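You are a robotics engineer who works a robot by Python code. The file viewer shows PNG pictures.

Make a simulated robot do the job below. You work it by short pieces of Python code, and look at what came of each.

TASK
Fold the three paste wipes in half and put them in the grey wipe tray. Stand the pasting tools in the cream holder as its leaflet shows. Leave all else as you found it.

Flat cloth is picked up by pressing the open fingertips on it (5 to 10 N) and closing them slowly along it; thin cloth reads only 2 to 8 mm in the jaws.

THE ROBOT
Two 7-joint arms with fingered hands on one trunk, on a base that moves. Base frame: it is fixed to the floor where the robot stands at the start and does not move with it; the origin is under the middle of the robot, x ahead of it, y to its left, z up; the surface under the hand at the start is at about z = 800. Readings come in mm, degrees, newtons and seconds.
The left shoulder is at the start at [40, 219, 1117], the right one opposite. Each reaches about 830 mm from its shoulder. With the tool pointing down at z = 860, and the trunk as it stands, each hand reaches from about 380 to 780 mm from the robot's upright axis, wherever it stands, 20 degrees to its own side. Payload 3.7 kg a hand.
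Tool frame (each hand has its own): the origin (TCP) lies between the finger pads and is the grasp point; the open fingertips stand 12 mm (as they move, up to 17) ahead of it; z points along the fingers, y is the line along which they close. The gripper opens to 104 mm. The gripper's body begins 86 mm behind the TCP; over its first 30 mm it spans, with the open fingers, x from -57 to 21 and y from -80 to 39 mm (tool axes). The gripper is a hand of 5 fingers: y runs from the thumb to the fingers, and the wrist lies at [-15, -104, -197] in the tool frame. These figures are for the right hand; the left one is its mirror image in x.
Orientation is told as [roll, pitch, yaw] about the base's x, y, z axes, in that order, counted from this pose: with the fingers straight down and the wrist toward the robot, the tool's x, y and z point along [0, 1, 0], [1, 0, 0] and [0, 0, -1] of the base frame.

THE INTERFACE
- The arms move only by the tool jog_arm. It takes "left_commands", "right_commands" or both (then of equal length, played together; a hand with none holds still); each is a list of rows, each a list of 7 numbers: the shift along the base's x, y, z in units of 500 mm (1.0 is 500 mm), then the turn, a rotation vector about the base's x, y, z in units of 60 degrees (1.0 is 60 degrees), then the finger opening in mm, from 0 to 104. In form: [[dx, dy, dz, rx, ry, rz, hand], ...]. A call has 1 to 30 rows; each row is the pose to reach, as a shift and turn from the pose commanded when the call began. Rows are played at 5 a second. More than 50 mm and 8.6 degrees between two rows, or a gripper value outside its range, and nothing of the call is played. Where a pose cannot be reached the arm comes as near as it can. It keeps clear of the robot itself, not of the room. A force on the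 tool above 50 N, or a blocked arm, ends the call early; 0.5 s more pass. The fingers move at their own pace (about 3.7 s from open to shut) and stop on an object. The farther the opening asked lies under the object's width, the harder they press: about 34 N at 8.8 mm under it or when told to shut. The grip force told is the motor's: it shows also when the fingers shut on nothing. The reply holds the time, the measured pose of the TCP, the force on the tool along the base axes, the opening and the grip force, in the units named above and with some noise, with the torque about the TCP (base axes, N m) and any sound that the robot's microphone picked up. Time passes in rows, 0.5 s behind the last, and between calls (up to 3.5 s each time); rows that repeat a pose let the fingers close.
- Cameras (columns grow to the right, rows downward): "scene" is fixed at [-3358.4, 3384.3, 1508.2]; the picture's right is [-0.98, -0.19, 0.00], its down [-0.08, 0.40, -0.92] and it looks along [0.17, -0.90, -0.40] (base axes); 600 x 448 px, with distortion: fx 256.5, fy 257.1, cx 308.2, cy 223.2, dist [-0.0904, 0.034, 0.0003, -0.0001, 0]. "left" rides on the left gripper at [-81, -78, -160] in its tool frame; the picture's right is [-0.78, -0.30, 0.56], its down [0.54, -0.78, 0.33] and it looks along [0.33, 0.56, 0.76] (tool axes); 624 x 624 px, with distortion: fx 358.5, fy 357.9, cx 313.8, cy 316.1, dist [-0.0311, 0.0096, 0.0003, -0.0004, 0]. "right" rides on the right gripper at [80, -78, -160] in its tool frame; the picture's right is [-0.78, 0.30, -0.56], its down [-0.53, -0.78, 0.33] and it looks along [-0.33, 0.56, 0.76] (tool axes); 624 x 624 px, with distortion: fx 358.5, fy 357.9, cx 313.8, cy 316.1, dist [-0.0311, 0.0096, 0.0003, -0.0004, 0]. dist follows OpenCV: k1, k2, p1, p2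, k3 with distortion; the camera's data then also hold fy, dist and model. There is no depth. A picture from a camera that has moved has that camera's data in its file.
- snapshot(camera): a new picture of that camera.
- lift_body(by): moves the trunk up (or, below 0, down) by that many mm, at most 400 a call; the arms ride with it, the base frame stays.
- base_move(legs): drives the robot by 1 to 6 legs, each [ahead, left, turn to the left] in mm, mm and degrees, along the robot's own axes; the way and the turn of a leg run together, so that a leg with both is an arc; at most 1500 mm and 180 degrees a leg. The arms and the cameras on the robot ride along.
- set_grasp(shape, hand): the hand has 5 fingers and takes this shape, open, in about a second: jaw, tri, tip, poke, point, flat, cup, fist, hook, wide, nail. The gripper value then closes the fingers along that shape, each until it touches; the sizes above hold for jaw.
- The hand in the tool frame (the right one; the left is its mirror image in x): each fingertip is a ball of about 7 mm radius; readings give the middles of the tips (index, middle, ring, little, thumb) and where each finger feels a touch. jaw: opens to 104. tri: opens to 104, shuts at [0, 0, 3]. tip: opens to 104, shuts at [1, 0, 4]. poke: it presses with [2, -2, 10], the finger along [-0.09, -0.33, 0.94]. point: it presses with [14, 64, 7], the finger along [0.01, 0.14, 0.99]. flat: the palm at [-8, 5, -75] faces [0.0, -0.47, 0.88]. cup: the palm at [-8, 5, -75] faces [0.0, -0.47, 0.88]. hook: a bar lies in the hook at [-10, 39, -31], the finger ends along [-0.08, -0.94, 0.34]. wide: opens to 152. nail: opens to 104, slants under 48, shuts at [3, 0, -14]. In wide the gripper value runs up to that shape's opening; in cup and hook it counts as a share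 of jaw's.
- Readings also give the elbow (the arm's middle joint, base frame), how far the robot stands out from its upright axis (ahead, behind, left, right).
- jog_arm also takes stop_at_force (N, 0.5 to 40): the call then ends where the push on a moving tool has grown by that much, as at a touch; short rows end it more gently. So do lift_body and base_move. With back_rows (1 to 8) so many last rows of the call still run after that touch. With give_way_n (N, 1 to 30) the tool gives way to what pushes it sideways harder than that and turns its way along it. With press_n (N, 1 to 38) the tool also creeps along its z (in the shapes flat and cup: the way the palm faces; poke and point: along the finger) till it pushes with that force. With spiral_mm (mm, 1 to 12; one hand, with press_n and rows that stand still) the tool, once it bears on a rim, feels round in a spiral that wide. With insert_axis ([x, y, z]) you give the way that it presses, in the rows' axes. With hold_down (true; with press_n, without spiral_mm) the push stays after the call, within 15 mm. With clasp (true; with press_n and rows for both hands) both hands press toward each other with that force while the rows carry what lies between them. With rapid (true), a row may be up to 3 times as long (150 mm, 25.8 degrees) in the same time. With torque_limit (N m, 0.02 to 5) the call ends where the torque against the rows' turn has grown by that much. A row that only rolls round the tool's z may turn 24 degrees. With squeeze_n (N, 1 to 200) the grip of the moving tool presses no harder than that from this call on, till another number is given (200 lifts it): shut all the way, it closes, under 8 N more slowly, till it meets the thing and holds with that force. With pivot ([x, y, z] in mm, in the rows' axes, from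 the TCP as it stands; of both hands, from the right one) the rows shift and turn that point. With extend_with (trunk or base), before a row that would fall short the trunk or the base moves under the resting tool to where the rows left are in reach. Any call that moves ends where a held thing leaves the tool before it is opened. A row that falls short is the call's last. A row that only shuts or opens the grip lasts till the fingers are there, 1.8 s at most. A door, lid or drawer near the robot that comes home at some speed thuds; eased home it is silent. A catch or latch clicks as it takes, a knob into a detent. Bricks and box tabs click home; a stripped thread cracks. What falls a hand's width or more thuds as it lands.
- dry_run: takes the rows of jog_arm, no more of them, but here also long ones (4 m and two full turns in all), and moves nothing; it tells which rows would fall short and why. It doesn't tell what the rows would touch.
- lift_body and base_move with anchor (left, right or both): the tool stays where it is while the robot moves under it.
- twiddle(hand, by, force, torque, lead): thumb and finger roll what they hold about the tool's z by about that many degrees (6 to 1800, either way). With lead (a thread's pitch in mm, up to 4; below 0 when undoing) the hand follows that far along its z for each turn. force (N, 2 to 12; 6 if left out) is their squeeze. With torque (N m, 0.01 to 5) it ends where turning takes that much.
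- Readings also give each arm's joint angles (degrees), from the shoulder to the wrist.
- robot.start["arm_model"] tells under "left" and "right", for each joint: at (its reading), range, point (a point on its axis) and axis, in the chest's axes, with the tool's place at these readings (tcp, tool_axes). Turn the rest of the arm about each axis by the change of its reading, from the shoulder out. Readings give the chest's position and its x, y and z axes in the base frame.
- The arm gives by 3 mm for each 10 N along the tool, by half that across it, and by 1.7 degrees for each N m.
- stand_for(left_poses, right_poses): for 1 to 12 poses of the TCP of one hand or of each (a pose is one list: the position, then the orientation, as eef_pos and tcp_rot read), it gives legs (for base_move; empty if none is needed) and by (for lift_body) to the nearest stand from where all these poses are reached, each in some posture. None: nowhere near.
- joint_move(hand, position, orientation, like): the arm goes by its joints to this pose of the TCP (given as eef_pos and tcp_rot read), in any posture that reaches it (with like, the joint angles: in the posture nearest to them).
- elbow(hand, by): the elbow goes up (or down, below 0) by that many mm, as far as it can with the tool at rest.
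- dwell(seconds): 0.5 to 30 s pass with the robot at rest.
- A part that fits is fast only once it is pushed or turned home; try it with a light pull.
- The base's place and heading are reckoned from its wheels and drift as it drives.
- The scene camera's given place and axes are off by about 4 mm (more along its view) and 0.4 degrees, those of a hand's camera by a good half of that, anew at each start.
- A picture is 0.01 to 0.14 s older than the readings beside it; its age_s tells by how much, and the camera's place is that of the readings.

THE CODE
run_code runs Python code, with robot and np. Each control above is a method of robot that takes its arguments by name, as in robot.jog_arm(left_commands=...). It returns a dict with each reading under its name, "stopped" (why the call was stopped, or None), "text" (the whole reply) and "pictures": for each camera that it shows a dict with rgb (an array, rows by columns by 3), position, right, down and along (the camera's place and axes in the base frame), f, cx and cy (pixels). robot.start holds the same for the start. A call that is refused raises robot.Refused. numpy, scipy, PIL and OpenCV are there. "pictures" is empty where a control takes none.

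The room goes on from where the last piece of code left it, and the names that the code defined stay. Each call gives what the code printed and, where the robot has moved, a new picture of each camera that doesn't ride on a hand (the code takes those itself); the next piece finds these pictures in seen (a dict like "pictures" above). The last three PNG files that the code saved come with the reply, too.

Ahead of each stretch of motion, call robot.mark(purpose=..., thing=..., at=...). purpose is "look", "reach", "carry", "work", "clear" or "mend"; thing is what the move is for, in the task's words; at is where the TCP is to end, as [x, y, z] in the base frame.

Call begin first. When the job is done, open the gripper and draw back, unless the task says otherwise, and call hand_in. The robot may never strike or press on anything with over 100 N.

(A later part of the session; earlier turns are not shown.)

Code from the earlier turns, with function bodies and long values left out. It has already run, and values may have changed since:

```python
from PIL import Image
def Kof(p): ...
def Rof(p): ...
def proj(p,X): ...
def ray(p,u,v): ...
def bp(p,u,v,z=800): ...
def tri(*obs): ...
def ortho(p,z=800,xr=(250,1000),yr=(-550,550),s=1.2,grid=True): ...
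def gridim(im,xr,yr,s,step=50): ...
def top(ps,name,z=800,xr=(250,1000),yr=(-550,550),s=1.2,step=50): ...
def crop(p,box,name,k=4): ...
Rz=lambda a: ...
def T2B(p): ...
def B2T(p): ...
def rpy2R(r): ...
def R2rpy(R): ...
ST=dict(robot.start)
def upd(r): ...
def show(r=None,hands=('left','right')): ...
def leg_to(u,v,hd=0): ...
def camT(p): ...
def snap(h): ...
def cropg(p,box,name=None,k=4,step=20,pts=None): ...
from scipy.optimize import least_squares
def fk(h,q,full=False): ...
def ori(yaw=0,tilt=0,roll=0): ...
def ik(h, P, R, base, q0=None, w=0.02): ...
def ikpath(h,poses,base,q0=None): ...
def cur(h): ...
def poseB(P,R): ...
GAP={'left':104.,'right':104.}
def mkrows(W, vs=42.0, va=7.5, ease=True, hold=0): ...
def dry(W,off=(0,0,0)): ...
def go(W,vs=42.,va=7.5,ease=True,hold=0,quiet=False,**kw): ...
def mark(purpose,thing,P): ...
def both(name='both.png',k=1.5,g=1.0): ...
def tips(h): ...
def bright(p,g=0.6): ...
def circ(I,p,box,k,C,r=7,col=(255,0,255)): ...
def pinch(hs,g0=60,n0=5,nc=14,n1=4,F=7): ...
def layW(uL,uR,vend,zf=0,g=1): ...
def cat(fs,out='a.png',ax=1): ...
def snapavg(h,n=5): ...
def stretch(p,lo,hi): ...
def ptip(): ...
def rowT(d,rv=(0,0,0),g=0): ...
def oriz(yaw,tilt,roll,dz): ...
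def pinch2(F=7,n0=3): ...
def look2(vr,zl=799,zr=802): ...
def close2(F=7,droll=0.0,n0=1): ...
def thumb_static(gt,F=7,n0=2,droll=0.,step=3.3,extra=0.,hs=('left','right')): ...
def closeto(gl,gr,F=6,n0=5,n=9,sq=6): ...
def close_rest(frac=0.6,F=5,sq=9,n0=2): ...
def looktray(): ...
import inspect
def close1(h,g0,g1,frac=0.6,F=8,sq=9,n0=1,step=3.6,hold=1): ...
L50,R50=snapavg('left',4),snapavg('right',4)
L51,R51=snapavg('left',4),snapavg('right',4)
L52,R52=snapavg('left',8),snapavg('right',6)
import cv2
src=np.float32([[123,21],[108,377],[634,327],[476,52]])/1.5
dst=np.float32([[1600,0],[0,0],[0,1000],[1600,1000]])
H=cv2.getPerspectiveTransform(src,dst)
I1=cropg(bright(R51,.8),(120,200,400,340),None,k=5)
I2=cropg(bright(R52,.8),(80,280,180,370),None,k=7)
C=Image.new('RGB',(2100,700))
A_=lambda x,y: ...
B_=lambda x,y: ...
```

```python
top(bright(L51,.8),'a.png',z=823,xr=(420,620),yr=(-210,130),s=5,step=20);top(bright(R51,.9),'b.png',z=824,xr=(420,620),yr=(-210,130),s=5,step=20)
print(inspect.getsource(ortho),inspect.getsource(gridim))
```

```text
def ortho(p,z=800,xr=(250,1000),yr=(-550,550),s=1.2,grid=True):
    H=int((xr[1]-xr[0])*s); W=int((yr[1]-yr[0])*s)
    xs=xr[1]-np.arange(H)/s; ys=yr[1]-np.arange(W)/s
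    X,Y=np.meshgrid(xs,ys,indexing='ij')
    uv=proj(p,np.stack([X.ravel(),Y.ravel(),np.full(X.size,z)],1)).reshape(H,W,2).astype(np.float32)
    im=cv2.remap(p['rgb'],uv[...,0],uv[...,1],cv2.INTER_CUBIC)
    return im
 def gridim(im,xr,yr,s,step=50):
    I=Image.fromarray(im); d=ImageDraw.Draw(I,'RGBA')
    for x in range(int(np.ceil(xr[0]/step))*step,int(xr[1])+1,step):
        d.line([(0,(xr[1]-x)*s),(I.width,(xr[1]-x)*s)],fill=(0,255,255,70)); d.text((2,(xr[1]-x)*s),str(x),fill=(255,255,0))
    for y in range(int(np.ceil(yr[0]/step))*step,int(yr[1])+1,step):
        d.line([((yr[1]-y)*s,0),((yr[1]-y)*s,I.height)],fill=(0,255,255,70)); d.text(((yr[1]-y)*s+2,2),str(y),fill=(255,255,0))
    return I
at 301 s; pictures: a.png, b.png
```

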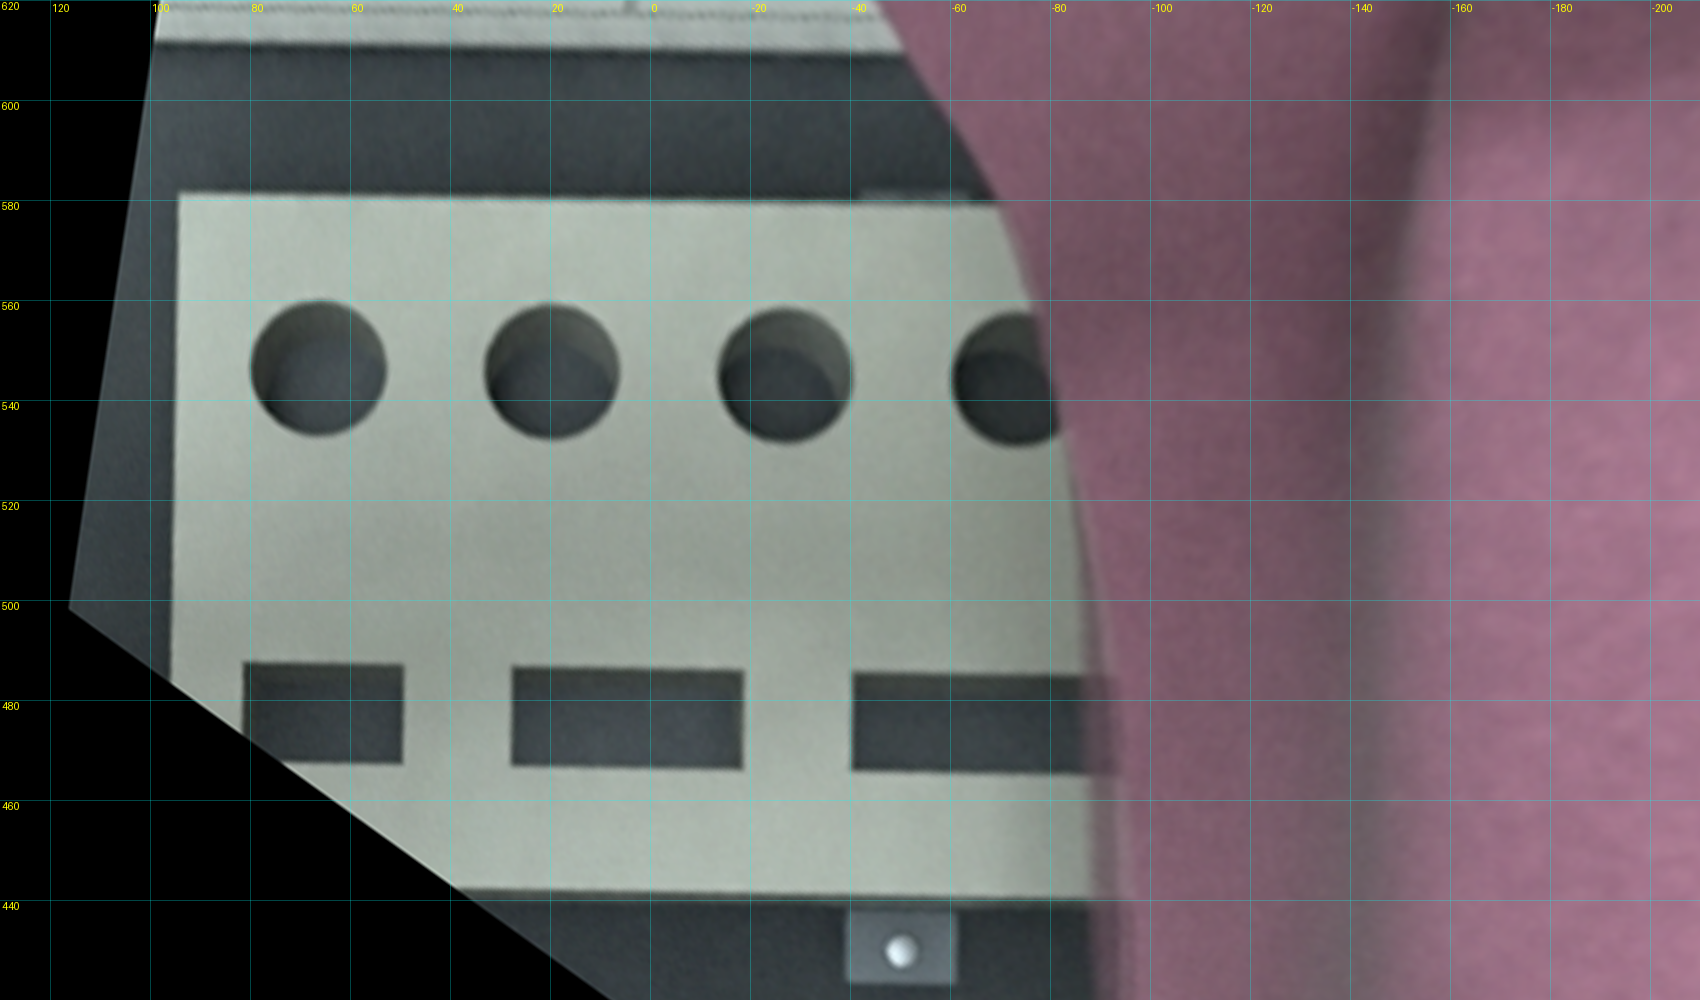

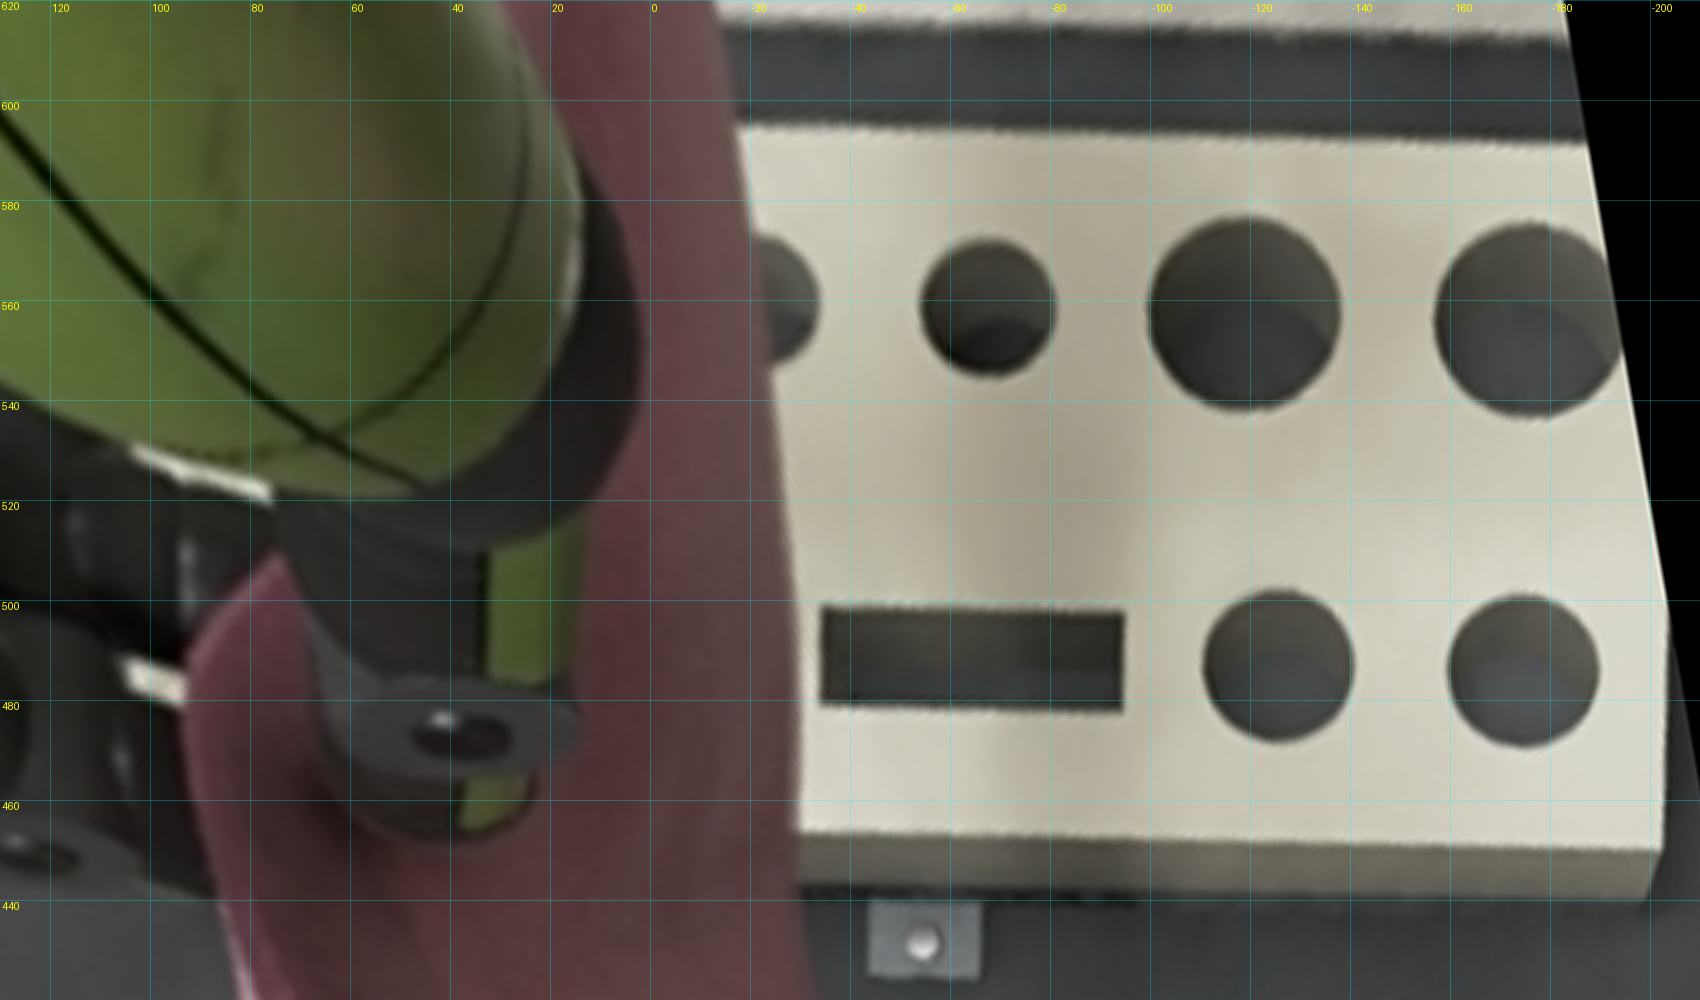

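```python
print('A',bp(R52,(1165-936)/1.5,451/1.5,901).round(1),bp(R51,(1474-936)/1.5,341/1.5,901).round(1),'B',bp(R51,(1329-936)/1.5,437/1.5,901).round(1), tri((R51,(1329-936)/1.5,437/1.5),(R50,(1541-936)/1.5,327/1.5)))
print('yellow',[bp(R51,(x-936)/1.5,y/1.5,z).round(1) for x,y,z in ((1199,348,864),(1183,381,864),(1151,404,801),(1170,415,801))])
b1=(31.5,103,0,1114); S=(-15,-95,0,1114)
qr=ikpath('right',[((400,150,980),ori(80,0)),((322,82,940),ori(70)),((322,82,862),ori(70)),((340,70,960),ori(60)),((500,40,1000),ori(35))],b1)
qr=ikpath('right',[((546,20,900),ori(20)),((546,20,862),ori(20)),((560,-150,950),ori(10)),((575,-255,862),ori(0)),((545,-27,862),ori(10)),((500,-350,862),ori(40)),((545,-74,862),ori(10)),((668,-420,860),ori(0)),((545,-125,860),ori(0)),((580,-368,860),ori(0)),((736,-396,850),ori(-15)),((736,-396,950),ori(-15)),((477,5,850),ori(0)),((487,-246,850),ori(76)),((477,-70,850),ori(0)),((407,-262,850),ori(20)),((475,-130,850),ori(0))],S,qr)
ql=ikpath('left',[((520,290,980),ori(-70,5)),((405,282,940),ori(-45)),((405,282,862),ori(-45)),((405,282,960),ori(-40)),((520,300,990),ori(-20))],b1)
ql=ikpath('left',[((546,66,900),ori(-10)),((546,66,862),ori(-10)),((400,150,980),ori(-30)),((222,85,940),ori(-60)),((222,85,850),ori(-90)),((222,85,850),ori(0)),((477,66,850),ori(0))],S,ql)
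```

```text
A [421.7 275.1 901. ] [425.6 272.  901. ] B [339.9  78.  901. ] (array([340. ,  75.7, 903.5]), [0.9, 0.6])
yellow [array([235.7,  98.9, 864. ]), array([240.7,  69. , 864. ]), array([231.5,  73.1, 801. ]), array([247.2,  74.3, 801. ])]
right [400 150 980] err 0.0 [102.  28. -91. 113.  97. -53.   7.] elbow [ 353. -246. 1174.]
right [322  82 940] err 0.0 [ 98.  42. -93. 139.  77. -55.  33.] elbow [ 315. -314. 1149.]
right [322  82 862] err 0.0 [  86.   42. -100.  138.   58.  -52.   35.] elbow [ 318. -312. 1093.]
right [340  70 960] err 0.0 [ 99.  44. -89. 139.  77. -60.  42.] elbow [ 308. -321. 1155.]
right [ 500   40 1000] err 0.0 [102.  40. -89. 113.  78. -66.  42.] elbow [ 318. -305. 1171.]
right [546  20 900] err 0.0 [ 92.   1. -97.  73.  62. -63.  61.] elbow [ 340. -299. 1125.]
right [546  20 862] err 0.0 [ 89.   1. -99.  72.  59. -60.  62.] elbow [ 340. -297. 1105.]
right [ 560 -150  950] err 0.0 [ 98.  27. -96.  91.  66. -67.  61.] elbow [ 313. -437. 1155.]
right [ 575 -255  862] err 0.0 [  90.   38. -100.   92.   56.  -61.   66.] elbow [ 286. -492. 1112.]
right [545 -27 862] err 0.0 [ 89.   7. -99.  79.  55. -67.  73.] elbow [ 340. -330. 1105.]
right [ 500 -350  862] err 0.0 [ 81.  63. -89.  99.  88. -47.  -5.] elbow [ 184. -586. 1091.]
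right [545 -74 862] err 0.0 [ 81.  15. -89.  86.  48. -72.  67.] elbow [ 331. -377. 1070.]
right [ 668 -420  860] err 0.0 [ 78.  39. -78.  56.  68. -53.  20.] elbow [ 277. -498. 1068.]
right [ 545 -125  860] err 0.0 [ 76.  21. -82.  91.  42. -80.  71.] elbow [ 319. -407. 1046.]
right [ 580 -368  860] err 0.0 [ 74.  51. -78.  90.  55. -62.  44.] elbow [ 232. -546. 1061.]
right [ 736 -396  850] err 3.5 [ 82.  10. -72.   8.  62. -48.  17.] elbow [ 337. -350. 1079.]
right [ 736 -396  950] err 1.3 [ 92.  10. -71.   8.  63. -58.  14.] elbow [ 338. -350. 1131.]
right [477   5 850] err 0.0 [ 72.   1. -82.  88.  35. -92.  82.] elbow [ 326. -298. 1020.]
right [ 487 -246  850] err 0.0 [ 53.  39. -46.  90.  84. -78. -39.] elbow [ 236. -502.  973.]
right [477 -70 850] err 0.0 [  47.    4.  -53.  100.   11. -103.   55.] elbow [ 264. -320.  908.]
right [ 407 -262  850] err 0.0 [ 30.  43. -32. 129.  40. -88.  32.] elbow [ 156. -521.  915.]
right [ 475 -130  850] err 0.0 [  44.   13.  -48.  108.   14. -103.   51.] elbow [ 250. -368.  900.]
left [520 290 980] err 0.0 [ 71.  52. -53. 100.  95. -77. -27.] elbow [ 271.  562. 1058.]
left [405 282 940] err 0.0 [ 61.  67. -52. 134.  78. -70.  19.] elbow [ 197.  609. 1058.]
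left [405 282 862] err 0.0 [ 50.  68. -58. 133.  65. -60.  18.] elbow [ 180.  610. 1035.]
left [405 282 960] err 0.0 [ 64.  66. -51. 135.  78. -75.  26.] elbow [ 204.  607. 1064.]
left [520 300 990] err 0.0 [ 73.  53. -54. 114.  68. -84.  34.] elbow [ 269.  566. 1067.]
left [546  66 900] err 0.0 [ 68.  40. -62. 100.  50. -78.  43.] elbow [ 261.  316. 1027.]
left [546  66 862] err 0.0 [ 64.  40. -64.  99.  46. -73.  44.] elbow [ 255.  316. 1010.]
left [400 150 980] err 0.0 [ 68.  72. -51. 126.  81. -74.  22.] elbow [ 132.  422. 1083.]
left [222  85 940] err 47.7 [ 36.  77. -26. 141. 104. -71.  -4.] elbow [  85.  432. 1061.]
left [222  85 850] err 6.0 [ 19.  74. -32. 141.  94. -64. -37.] elbow [  71.  428. 1030.]
left [222  85 850] err 95.5 [  51.   45.  -65.  141.   49. -112.   80.] elbow [215. 335. 973.]
left [477  66 850] err 0.0 [ 57.  44. -63. 116.  37. -85.  62.] elbow [231. 332. 992.]
at 301 s; pictures: none, as the robot has not moved
```

```python
top([bright(L50,.45)],'a.png',z=160,xr=(-600,900),yr=(-1200,0),s=0.7,step=100)
top([bright(R50,.6)],'b.png',z=160,xr=(-600,900),yr=(-1200,0),s=0.7,step=100); cat(['a.png','b.png'])
cropg(bright(L50,.45),(300,0,624,330),'b.png',k=3)
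```

```text
at 301 s; pictures: a.png, b.png
```

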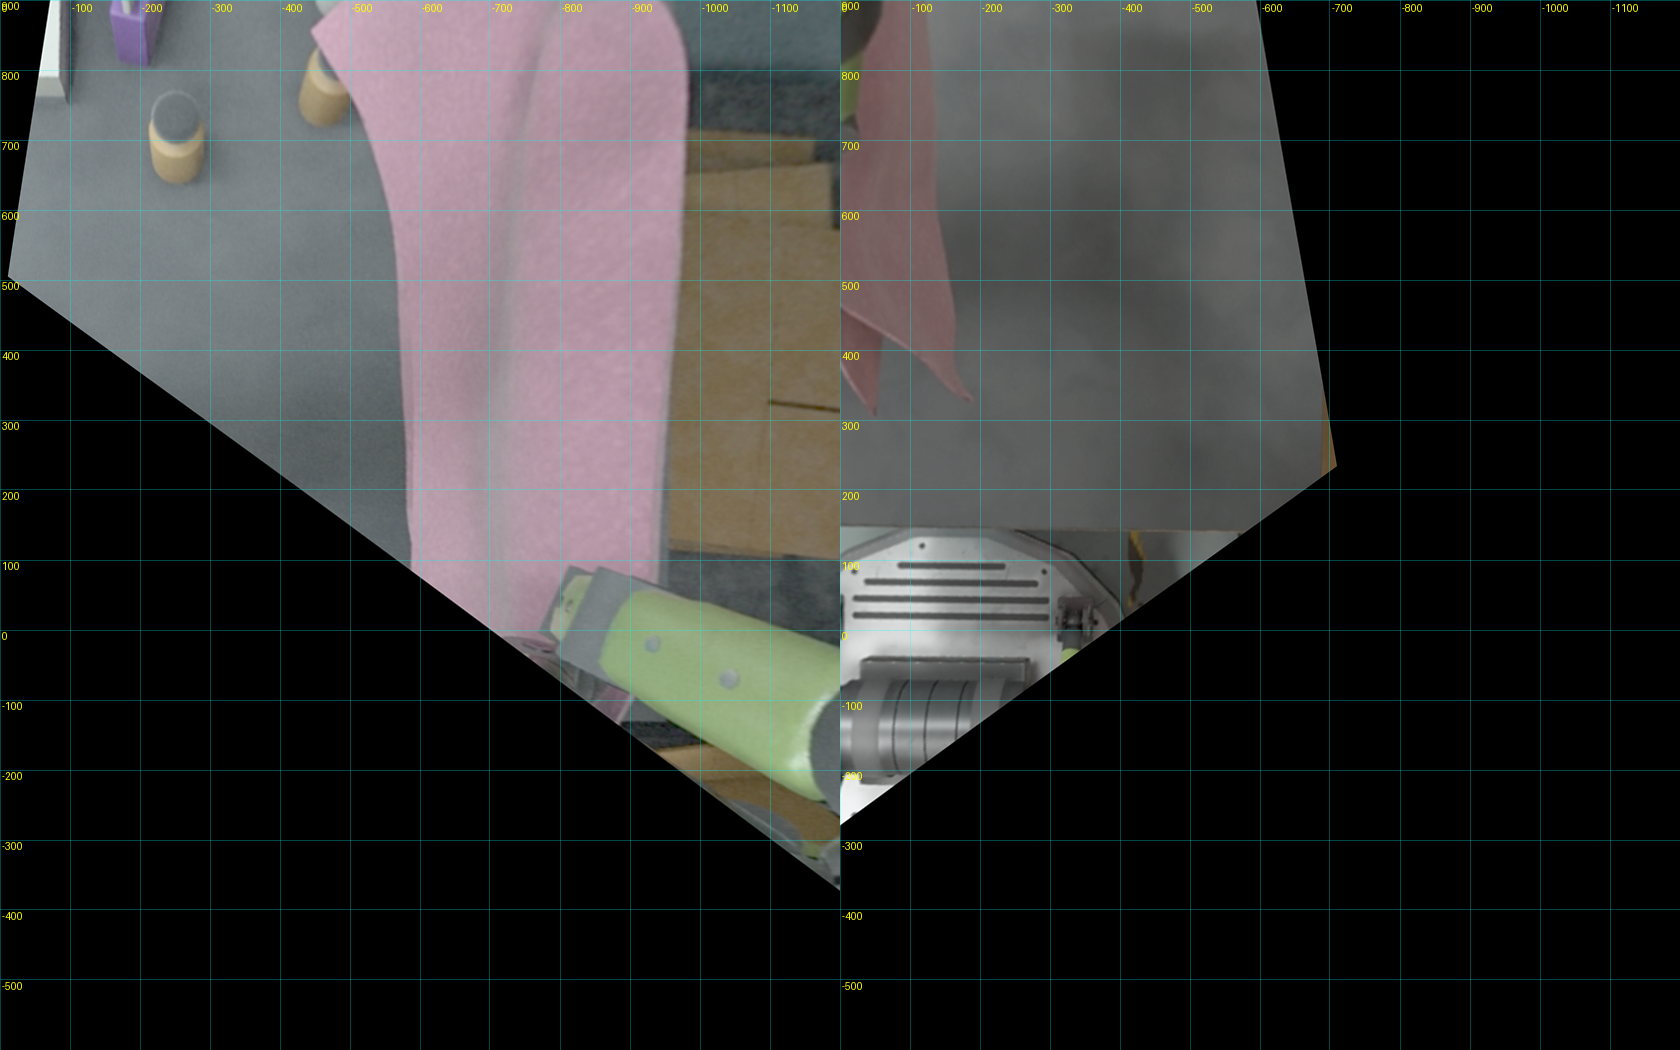

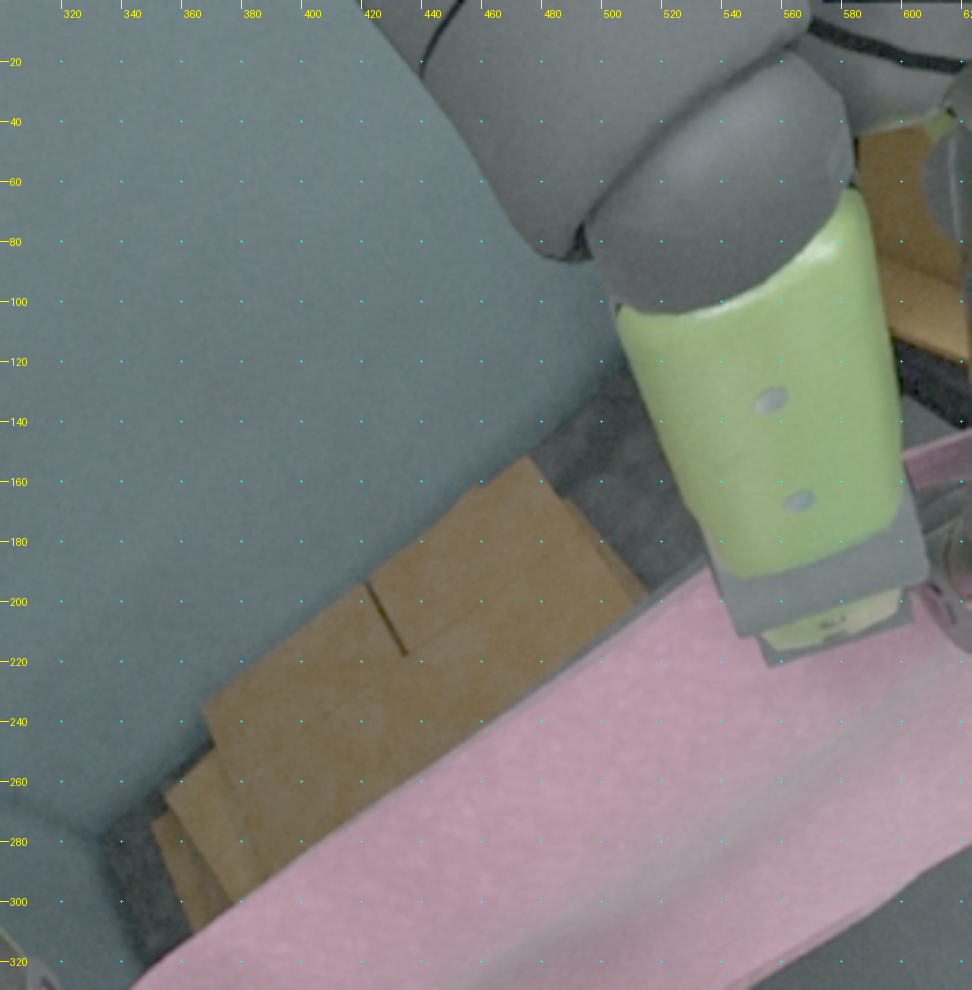

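```python
mark('reach','paste bottle',(412,278,935))
try:
    r=upd(robot.set_grasp(shape='tri',hand='both'))
except robot.Refused as e:
    print(e); r=upd(robot.set_grasp(shape='tri',hand='right')); r=upd(robot.set_grasp(shape='tri',hand='left'))
GAP['left']=GAP['right']=104.
print(ST['left_fingertips'],ST['right_fingertips'],ST['left_shape'],ST['right_shape'])
W={'left':[((600,285,975),ori(-78,10,2),86),((480,290,968),ori(-56,3),62),((412,278,935),ori(-45),50)],
   'right':[((430,150,985),ori(82,3,2),86),((360,92,965),ori(76),62),((337,77,935),ori(74),50)]}
go(W,vs=30)
print(ST['left_fingertips'],ST['right_fingertips'])
L53,R53=snapavg('left',4),snapavg('right',4)
Image.fromarray(np.hstack([bright(L53,.7)['rgb'],bright(R53,.7)['rgb']])).resize((1872,936),Image.BICUBIC).save('both.png')
```

```text
no such shape or hand
[[-9.2, 58.0, 2.9], [9.5, 57.6, 4.0], [24.3, -7.4, -52.0], [37.2, -8.8, -58.3], [0.1, -59.8, 1.7]] [[9.0, 59.0, 3.4], [-9.1, 59.7, 3.9], [-25.0, -7.4, -55.3], [-36.2, -8.4, -62.3], [-0.7, -59.5, 1.0]] tri tri
t 305.7 stopped None
left T [411.4 278.2 935.2] rpyT [ -0.1   0.2 -45.1] F [ 0.7 -0.5  0.4] gap 61.2 grip 0.1 q [59.7, 65.8, -51.2, 133.8, 76.9, -71.0, 19.0]
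right T [336.8  76.6 935.9] rpyT [ 0.1  0.  73.9] F [ 0.   0.1 -0.1] gap 49.9 grip 0.0 q [100.1, 43.8, -96.1, 136.6, 81.6, -50.5, 23.6]
base T [ 31.5 103.1] -0.3 chest z 1114.8
  > left joints allow a turn about the tool's z of: [200.0, -130.0]
  > right joints allow a turn about the tool's z of: [30.0, -210.0]
  > stops so far: 1
[[-9.6, 46.8, 4.3], [8.9, 32.1, 4.4], [24.9, -6.7, -55.9], [36.8, -8.6, -62.3], [0.5, -34.4, 3.3]] [[8.4, 31.0, 3.7], [-9.0, 31.1, 4.2], [-25.7, -7.0, -56.2], [-36.7, -7.8, -61.0], [-0.3, -32.6, 3.5]]
at 306 s; pictures: scene, both.png
```

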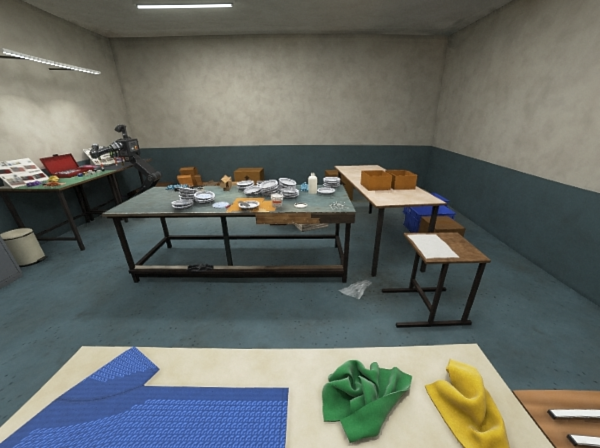

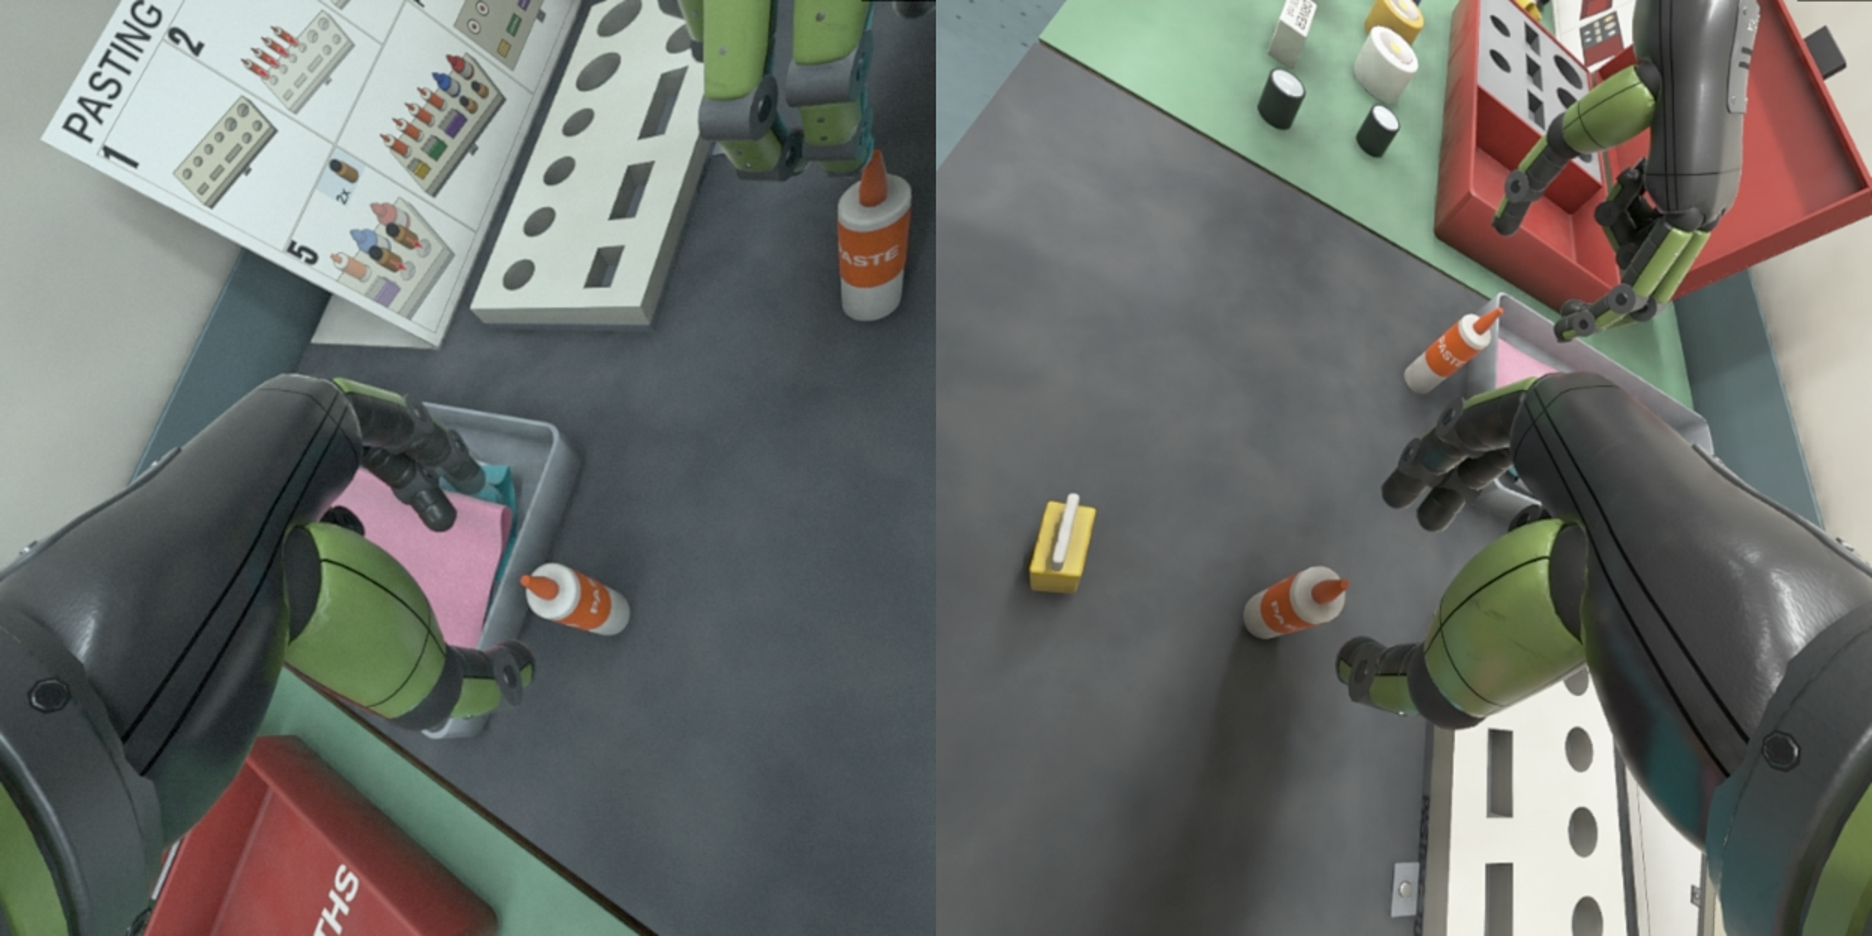

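```python
print(ST['text'][:900])
from scipy.ndimage import map_coordinates, gaussian_filter
def prep(p):
    if '_g' not in p: p['_g']=gaussian_filter(np.sqrt(p['rgb'].astype(float)*255),(0.6,0.6,0))
    return p['_g']
def samp(p,uv):
    g=prep(p); return np.stack([map_coordinates(g[...,c],[uv[...,1],uv[...,0]],order=1,mode='nearest') for c in range(3)],-1)
def lathe_pts(p,C,M,ax=(0,0,1)):
    # returns 3D edge points and 3D tangents for a turned body with base centre C
    ax=np.array(ax,float); ax/=np.linalg.norm(ax); d=p['position']-C; h=d@ax; e=d-h*ax; D=np.linalg.norm(e); e/=D; f=np.cross(ax,e)
    P=[];T=[]
    for (r0,z0,r1,z1,n) in M['sides']:
        for t in np.linspace(0,1,n):
            r=r0+(r1-r0)*t; z=z0+(z1-z0)*t; sl=(r1-r0)/(z1-z0); c=(r+sl*(h-z))/D
            if abs(c)>=0.98: continue
            for sg in(1,-1):
                nv=c*e+sg*np.sqrt(1-c*c)*f; P.append(C+r*nv+z*ax); T.append(ax+sl*nv)
    for (r,z,a0,a1,n) in M['arcs']:
        for a in np.radians(np.linspace(a0,a1,n)):
            P.append(C+r*(np.cos(a)*e+np.sin(a)*f)+z*ax); T.append(-np.sin(a)*e+np.cos(a)*f)
    return np.array(P),np.array(T)
def find_edges(p,P,T,k=3.,thr=7):
    uv=proj(p,P); t=proj(p,P+0.2*T/np.linalg.norm(T,axis=1,keepdims=True))-uv; t/=np.linalg.norm(t,axis=1,keepdims=True)+1e-9
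    n=np.stack([t[:,1],-t[:,0]],1); s=np.arange(-k-.5,k+.51,.25)
    v=np.mean([samp(p,uv[:,None]+s[None,:,None]*n[:,None]+o*t[:,None]) for o in(-.8,0,.8)],0)
    g=np.linalg.norm(v[:,4:]-v[:,:-4],axis=2); ss=s[2:-2]; i=np.argmax(g*(1-0.25*(ss/k)**2),1); gm=g[np.arange(len(i)),i]
    ok=(gm>thr)&(i>0)&(i<len(ss)-1)&(uv.min(1)>3)&(uv.max(1)<620); j=np.clip(i,1,len(ss)-2); ar=np.arange(len(i))
    a,b,c=g[ar,j-1],g[ar,j],g[ar,j+1]; off=ss[j]+.25*np.clip(.5*(a-c)/np.minimum(a-2*b+c,-1e-6),-1,1)
    return uv+off[:,None]*n,n,ok
def fit(ps,fn,x0,ks=(5,3,2),prior=None,thr=7,quiet=False):
    x=np.array(x0,float)
    for k in ks:
        E=[find_edges(p,*fn(p,x,i),k,thr) for i,p in enumerate(ps)]
        def res(y):
            o=[]
            for i,(p,(q,n,ok)) in enumerate(zip(ps,E)):
                P=fn(p,y,i)[0]
                if len(P)!=len(q): P=np.resize(P,(len(q),3))
                o.append(((proj(p,P)-q)*n).sum(1)[ok])
            if prior is not None: o.append(np.atleast_1d(prior(y)))
            return np.concatenate(o)
        s=least_squares(res,x,loss='cauchy',f_scale=0.5); x=s.x
    if not quiet: print('fit',x.round(2),'n',[int(e[2].sum()) for e in E],'med',np.median(abs(s.fun)).round(2),'inl',(abs(s.fun)<.7).mean().round(2))
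    return x
def over(p,P,k=5,m=14,g=.75,size=None):
    uv=proj(p,P); uv=uv[(uv.min(1)>0)&(uv.max(1)<624)]; box=tuple(int(x) for x in np.r_[np.maximum(uv.min(0)-m,0),np.minimum(uv.max(0)+m,624)])
    if size: k=max(1,int(size/max(box[2]-box[0],box[3]-box[1])))
    return cropg(bright(p,g),box,None,k=k,pts=P)
def sheet(Is,name='a.png'):
    C=Image.new('RGB',(sum(I.width for I in Is),max(I.height for I in Is))); x=0
    for I in Is: C.paste(I,(x,0)); x+=I.width
    C.save(name)
def paste_model(r=12,z1=28,z2=69,zt=76,ztip=100):
    return {'sides':[(r,3,r,zt-4,16),(4.6,zt+4,2.3,ztip-2,5)],'arcs':[(r-.3,0.7,-70,70,10),(r,z1,-65,65,10),(r,z2,-65,65,10),(1.8,ztip,130,230,3)]}
PASTE=paste_model()
XA=bp(L53,527/1.5,581/1.5,899); XB=bp(R53,(1345-936)/1.5,585/1.5,902); print(XA,XB)
XA2=bp(R53,(1499-936)/1.5,310/1.5,902); XB2=bp(L53,876/1.5,152/1.5,899); print(XA2,XB2)
sheet([over(p,lathe_pts(p,X-[0,0,100],PASTE)[0],size=620) for p,X in((L53,XA),(R53,XB),(R53,XA2),(L53,XB2))])
```

```text
t: 0.0
left_eef_pos: [571.4, 140.6, 1049.3]
left_tcp_rot: [-0.1, 0.7, 0.1]
left_ft_force: [0.0, 0.0, 0.0]
left_torque: [0.0, 0.0, 0.0]
left_finger_gap: 103.7
left_grip_force: 0.0
left_shape: jaw
left_fingertips: [[-5.6, 57.8, 2.6], [11.0, 59.1, 3.1], [28.2, 59.3, -0.4], [43.0, 57.5, -19.2], [0.0, -59.2, 1.7]]
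left_joint angles: [90.4, 33.1, -65.7, 92.5, 60.6, -93.5, 52.1]
left_elbow: [315.9, 377.0, 1127.0]
right_eef_pos: [450.0, -348.9, 991.5]
right_tcp_rot: [-0.1, -0.2, -0.4]
right_ft_force: [0.0, 0.0, 0.0]
right_torque: [0.0, 0.0, 0.0]
right_finger_gap: 103.7
right_grip_force: 0.1
right_shape: jaw
right_fingertips: [[6.3, 57.4, 2.6], [-11.2, 59.2, 3.3], [-27.5, 58.8, 0.1], [-42.9, 56.2, -18.9], [0.0, -59.4, 2.2]]
right_joint angles: [52.8, 74.5, -32.1, 119.6, -111.3, 84.2, -142.7]
right_elbow: [126.0, -522.2, 1072.9]
trunk travel left (down, up): [-354.0, 117.0]
robot x, y, heading: [1
[413.5 275.3 899. ] [334.6  78.  902. ]
[419.5 274.3 902. ] [328.6  80.5 899. ]
at 306 s; pictures: none, as the robot has not moved
```

View /workdir/runs/start0/a.png

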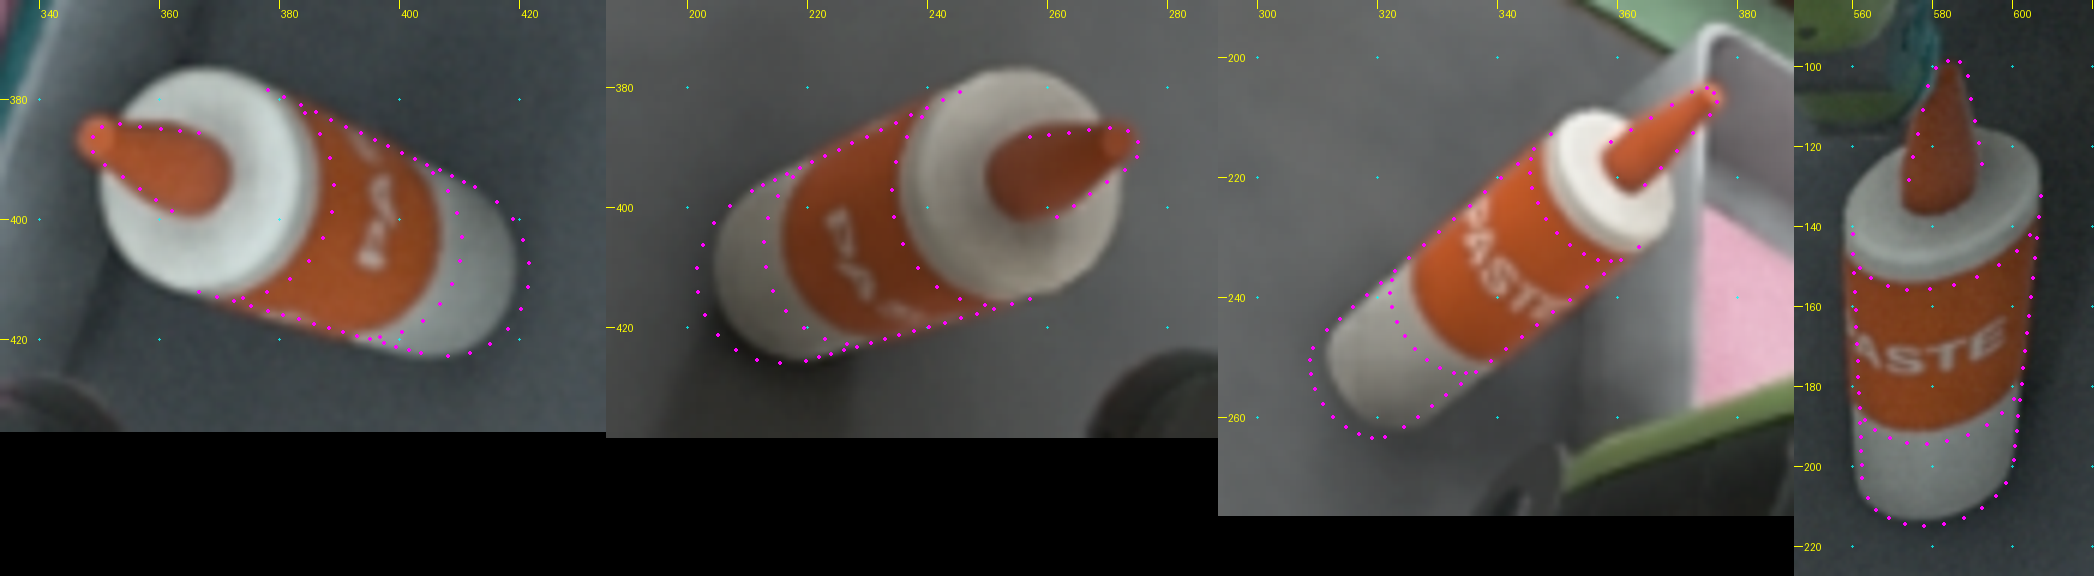

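```python
ps=[L53,R53,R53,L53]; Z0=[799,802,802,799]
def fn(p,x,i): return lathe_pts(p,np.r_[x[4+2*i:6+2*i],Z0[i]],paste_model(x[0],x[1],x[2],x[2]+6,x[3]))
x=fit(ps,fn,np.r_[12.2,30,69,98,XA[:2]+[1,-1],XB[:2]+[1,1],XA2[:2]+[1,2],XB2[:2]+[1,-1]],ks=(4,3,2,2))
sheet([over(p,fn(p,x,i)[0],size=620) for i,p in enumerate(ps)],'b.png')
print(ST['left_fingertips'])
r=robot.snapshot(camera='left'); print(r['text'][:700])
```

```text
fit [ 12.8  29.9  68.7  97.5 416.5 275.4 336.8  79.7 423.6 279.2 329.6  78.2] n [75, 73, 75, 75] med 0.26 inl 0.86
[[-9.6, 46.8, 4.3], [8.9, 32.1, 4.4], [24.9, -6.7, -55.9], [36.8, -8.6, -62.3], [0.5, -34.4, 3.3]]
taken
at 306 s; pictures: none, as the robot has not moved
```

```python
mark('reach','paste bottle',(416,275,861))
W={'left':[((416,275.4,905),ori(-45),46),((416,275.4,861),ori(-45),40)],'right':[((336.8,79.5,907),ori(74),46),((336.8,79.5,864),ori(74),40)]}
go(W,vs=22,squeeze_n=10)
print(ST['left_fingertips'],ST['right_fingertips'])
L54,R54=snapavg('left',4),snapavg('right',4)
def fn(p,x,i): return lathe_pts(p,x[4:7],paste_model(x[0],x[1],x[2],x[2]+6,x[3]))
xa=fit([L53,L54],fn,[12.7,30,68.7,97.5,416.5,275.4,799],ks=(4,3,2,2)); xb=fit([R53,R54],fn,[12.7,30,68.7,97.5,336.8,79.7,802],ks=(4,3,2,2))
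sheet([over(p,fn(p,x,0)[0],size=800,m=40) for p,x in((L54,xa),(R54,xb))],'b.png')
```

```text
t 307.6 stopped None
left T [415.7 275.2 861.1] rpyT [ -0.1   0.2 -45.1] F [ 0.7 -0.4  0.1] gap 39.8 grip 0.2 q [49.3, 65.3, -56.4, 131.9, 64.7, -61.9, 17.7]
right T [336.8  79.8 863.4] rpyT [ 0.   0.  74.1] F [ 0.1  0.7 -0.2] gap 39.4 grip 0.1 q [89.1, 42.4, -102.1, 135.3, 64.6, -47.3, 26.7]
base T [ 31.5 103.1] -0.3 chest z 1114.8
  > left joints allow a turn about the tool's z of: [200.0, -130.0]
  > right joints allow a turn about the tool's z of: [120.0, -210.0]
  > stops so far: 1
[[-9.1, 27.5, 3.6], [8.3, 27.0, 3.3], [24.9, -6.7, -55.9], [36.8, -8.6, -62.3], [0.8, -27.9, 3.1]] [[9.6, 27.4, 3.7], [-9.3, 26.6, 4.4], [-25.2, -7.5, -55.1], [-36.7, -7.8, -61.0], [1.0, -27.0, 3.1]]
fit [ 12.8  30.2  69.3  98.2 416.8 275.2 798. ] n [75, 73] med 0.28 inl 0.84
fit [ 13.3  29.9  69.6  99.1 341.1  82.4 789.6] n [75, 75] med 0.34 inl 0.81
at 308 s; pictures: scene, b.png
```

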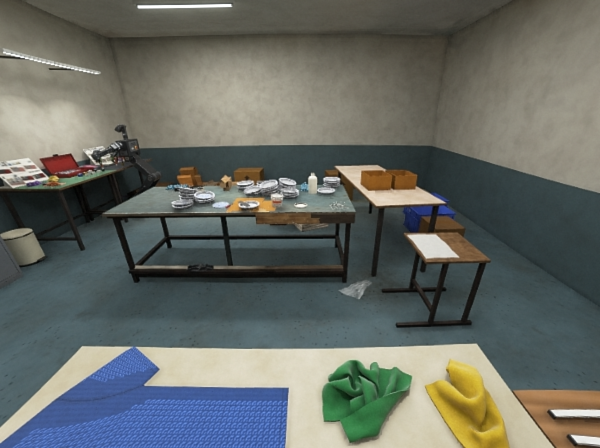

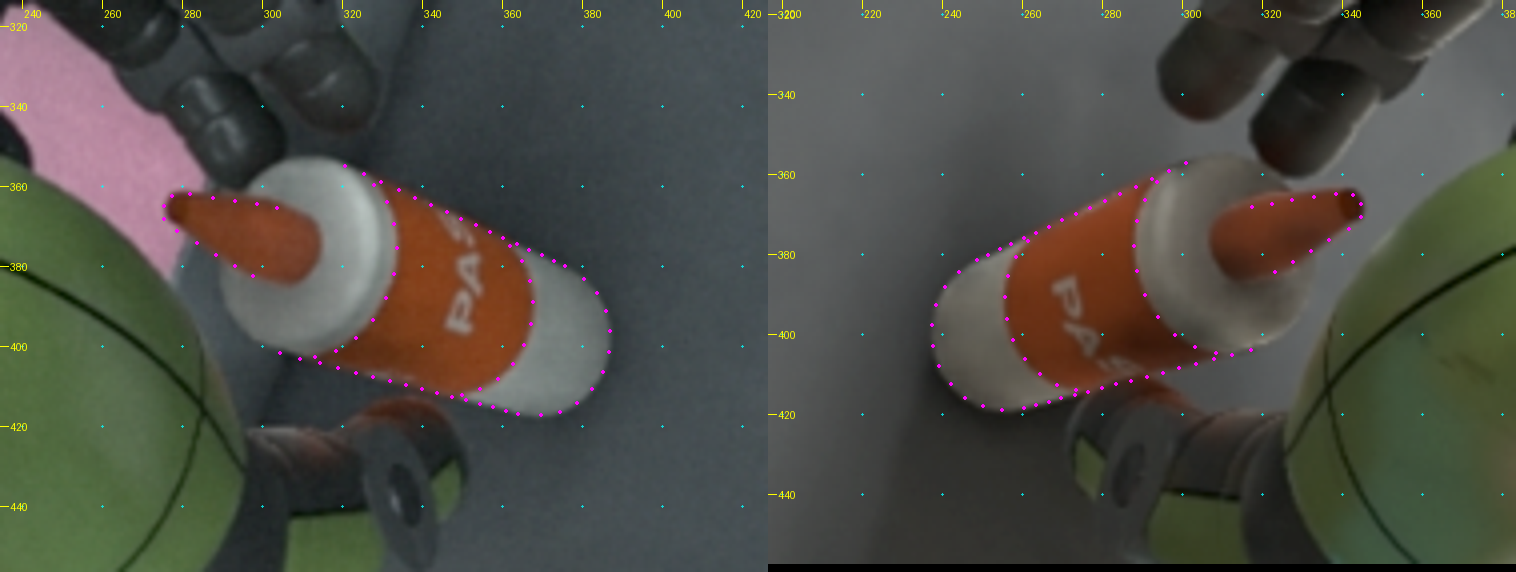

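```python
PASTE=paste_model(12.7,30.1,69,75,97.8)
def fnp(p,x,i): return lathe_pts(p,x[:3],PASTE)
def tool(h,X): P,R=cur(h); return R.T@(np.array(X)-P)
for h,p,x0 in(('left',L53,xa[4:]),('left',L54,xa[4:]),('right',R53,[336.8,79.7,802]),('right',R54,[336.8,79.7,802])):
    x=fit([p],fnp,x0,ks=(4,3,2)); print(h,tool(h,x).round(1))
Is=[]
for h,p in(('left',L54),('right',R54)):
    box=(220,290,400,470); I=cropg(bright(p,.7),box,None,k=5); Is.append(circ(I,p,box,5,tips(h)[[0,1,4]]))
sheet(Is,'a.png')
```

```text
fit [415.6 275.4 800.7] n [75] med 0.23 inl 0.91
left [ 0.2 -0.1 60.4]
fit [416.2 275.  799. ] n [74] med 0.26 inl 0.84
left [ 0.4  0.7 62.1]
fit [338.8  81.  794.9] n [75] med 0.4 inl 0.76
right [-1.6  1.7 68.5]
fit [337.4  80.5 796. ] n [75] med 0.37 inl 0.77
right [-0.4  0.9 67.4]
at 308 s; pictures: a.png
```

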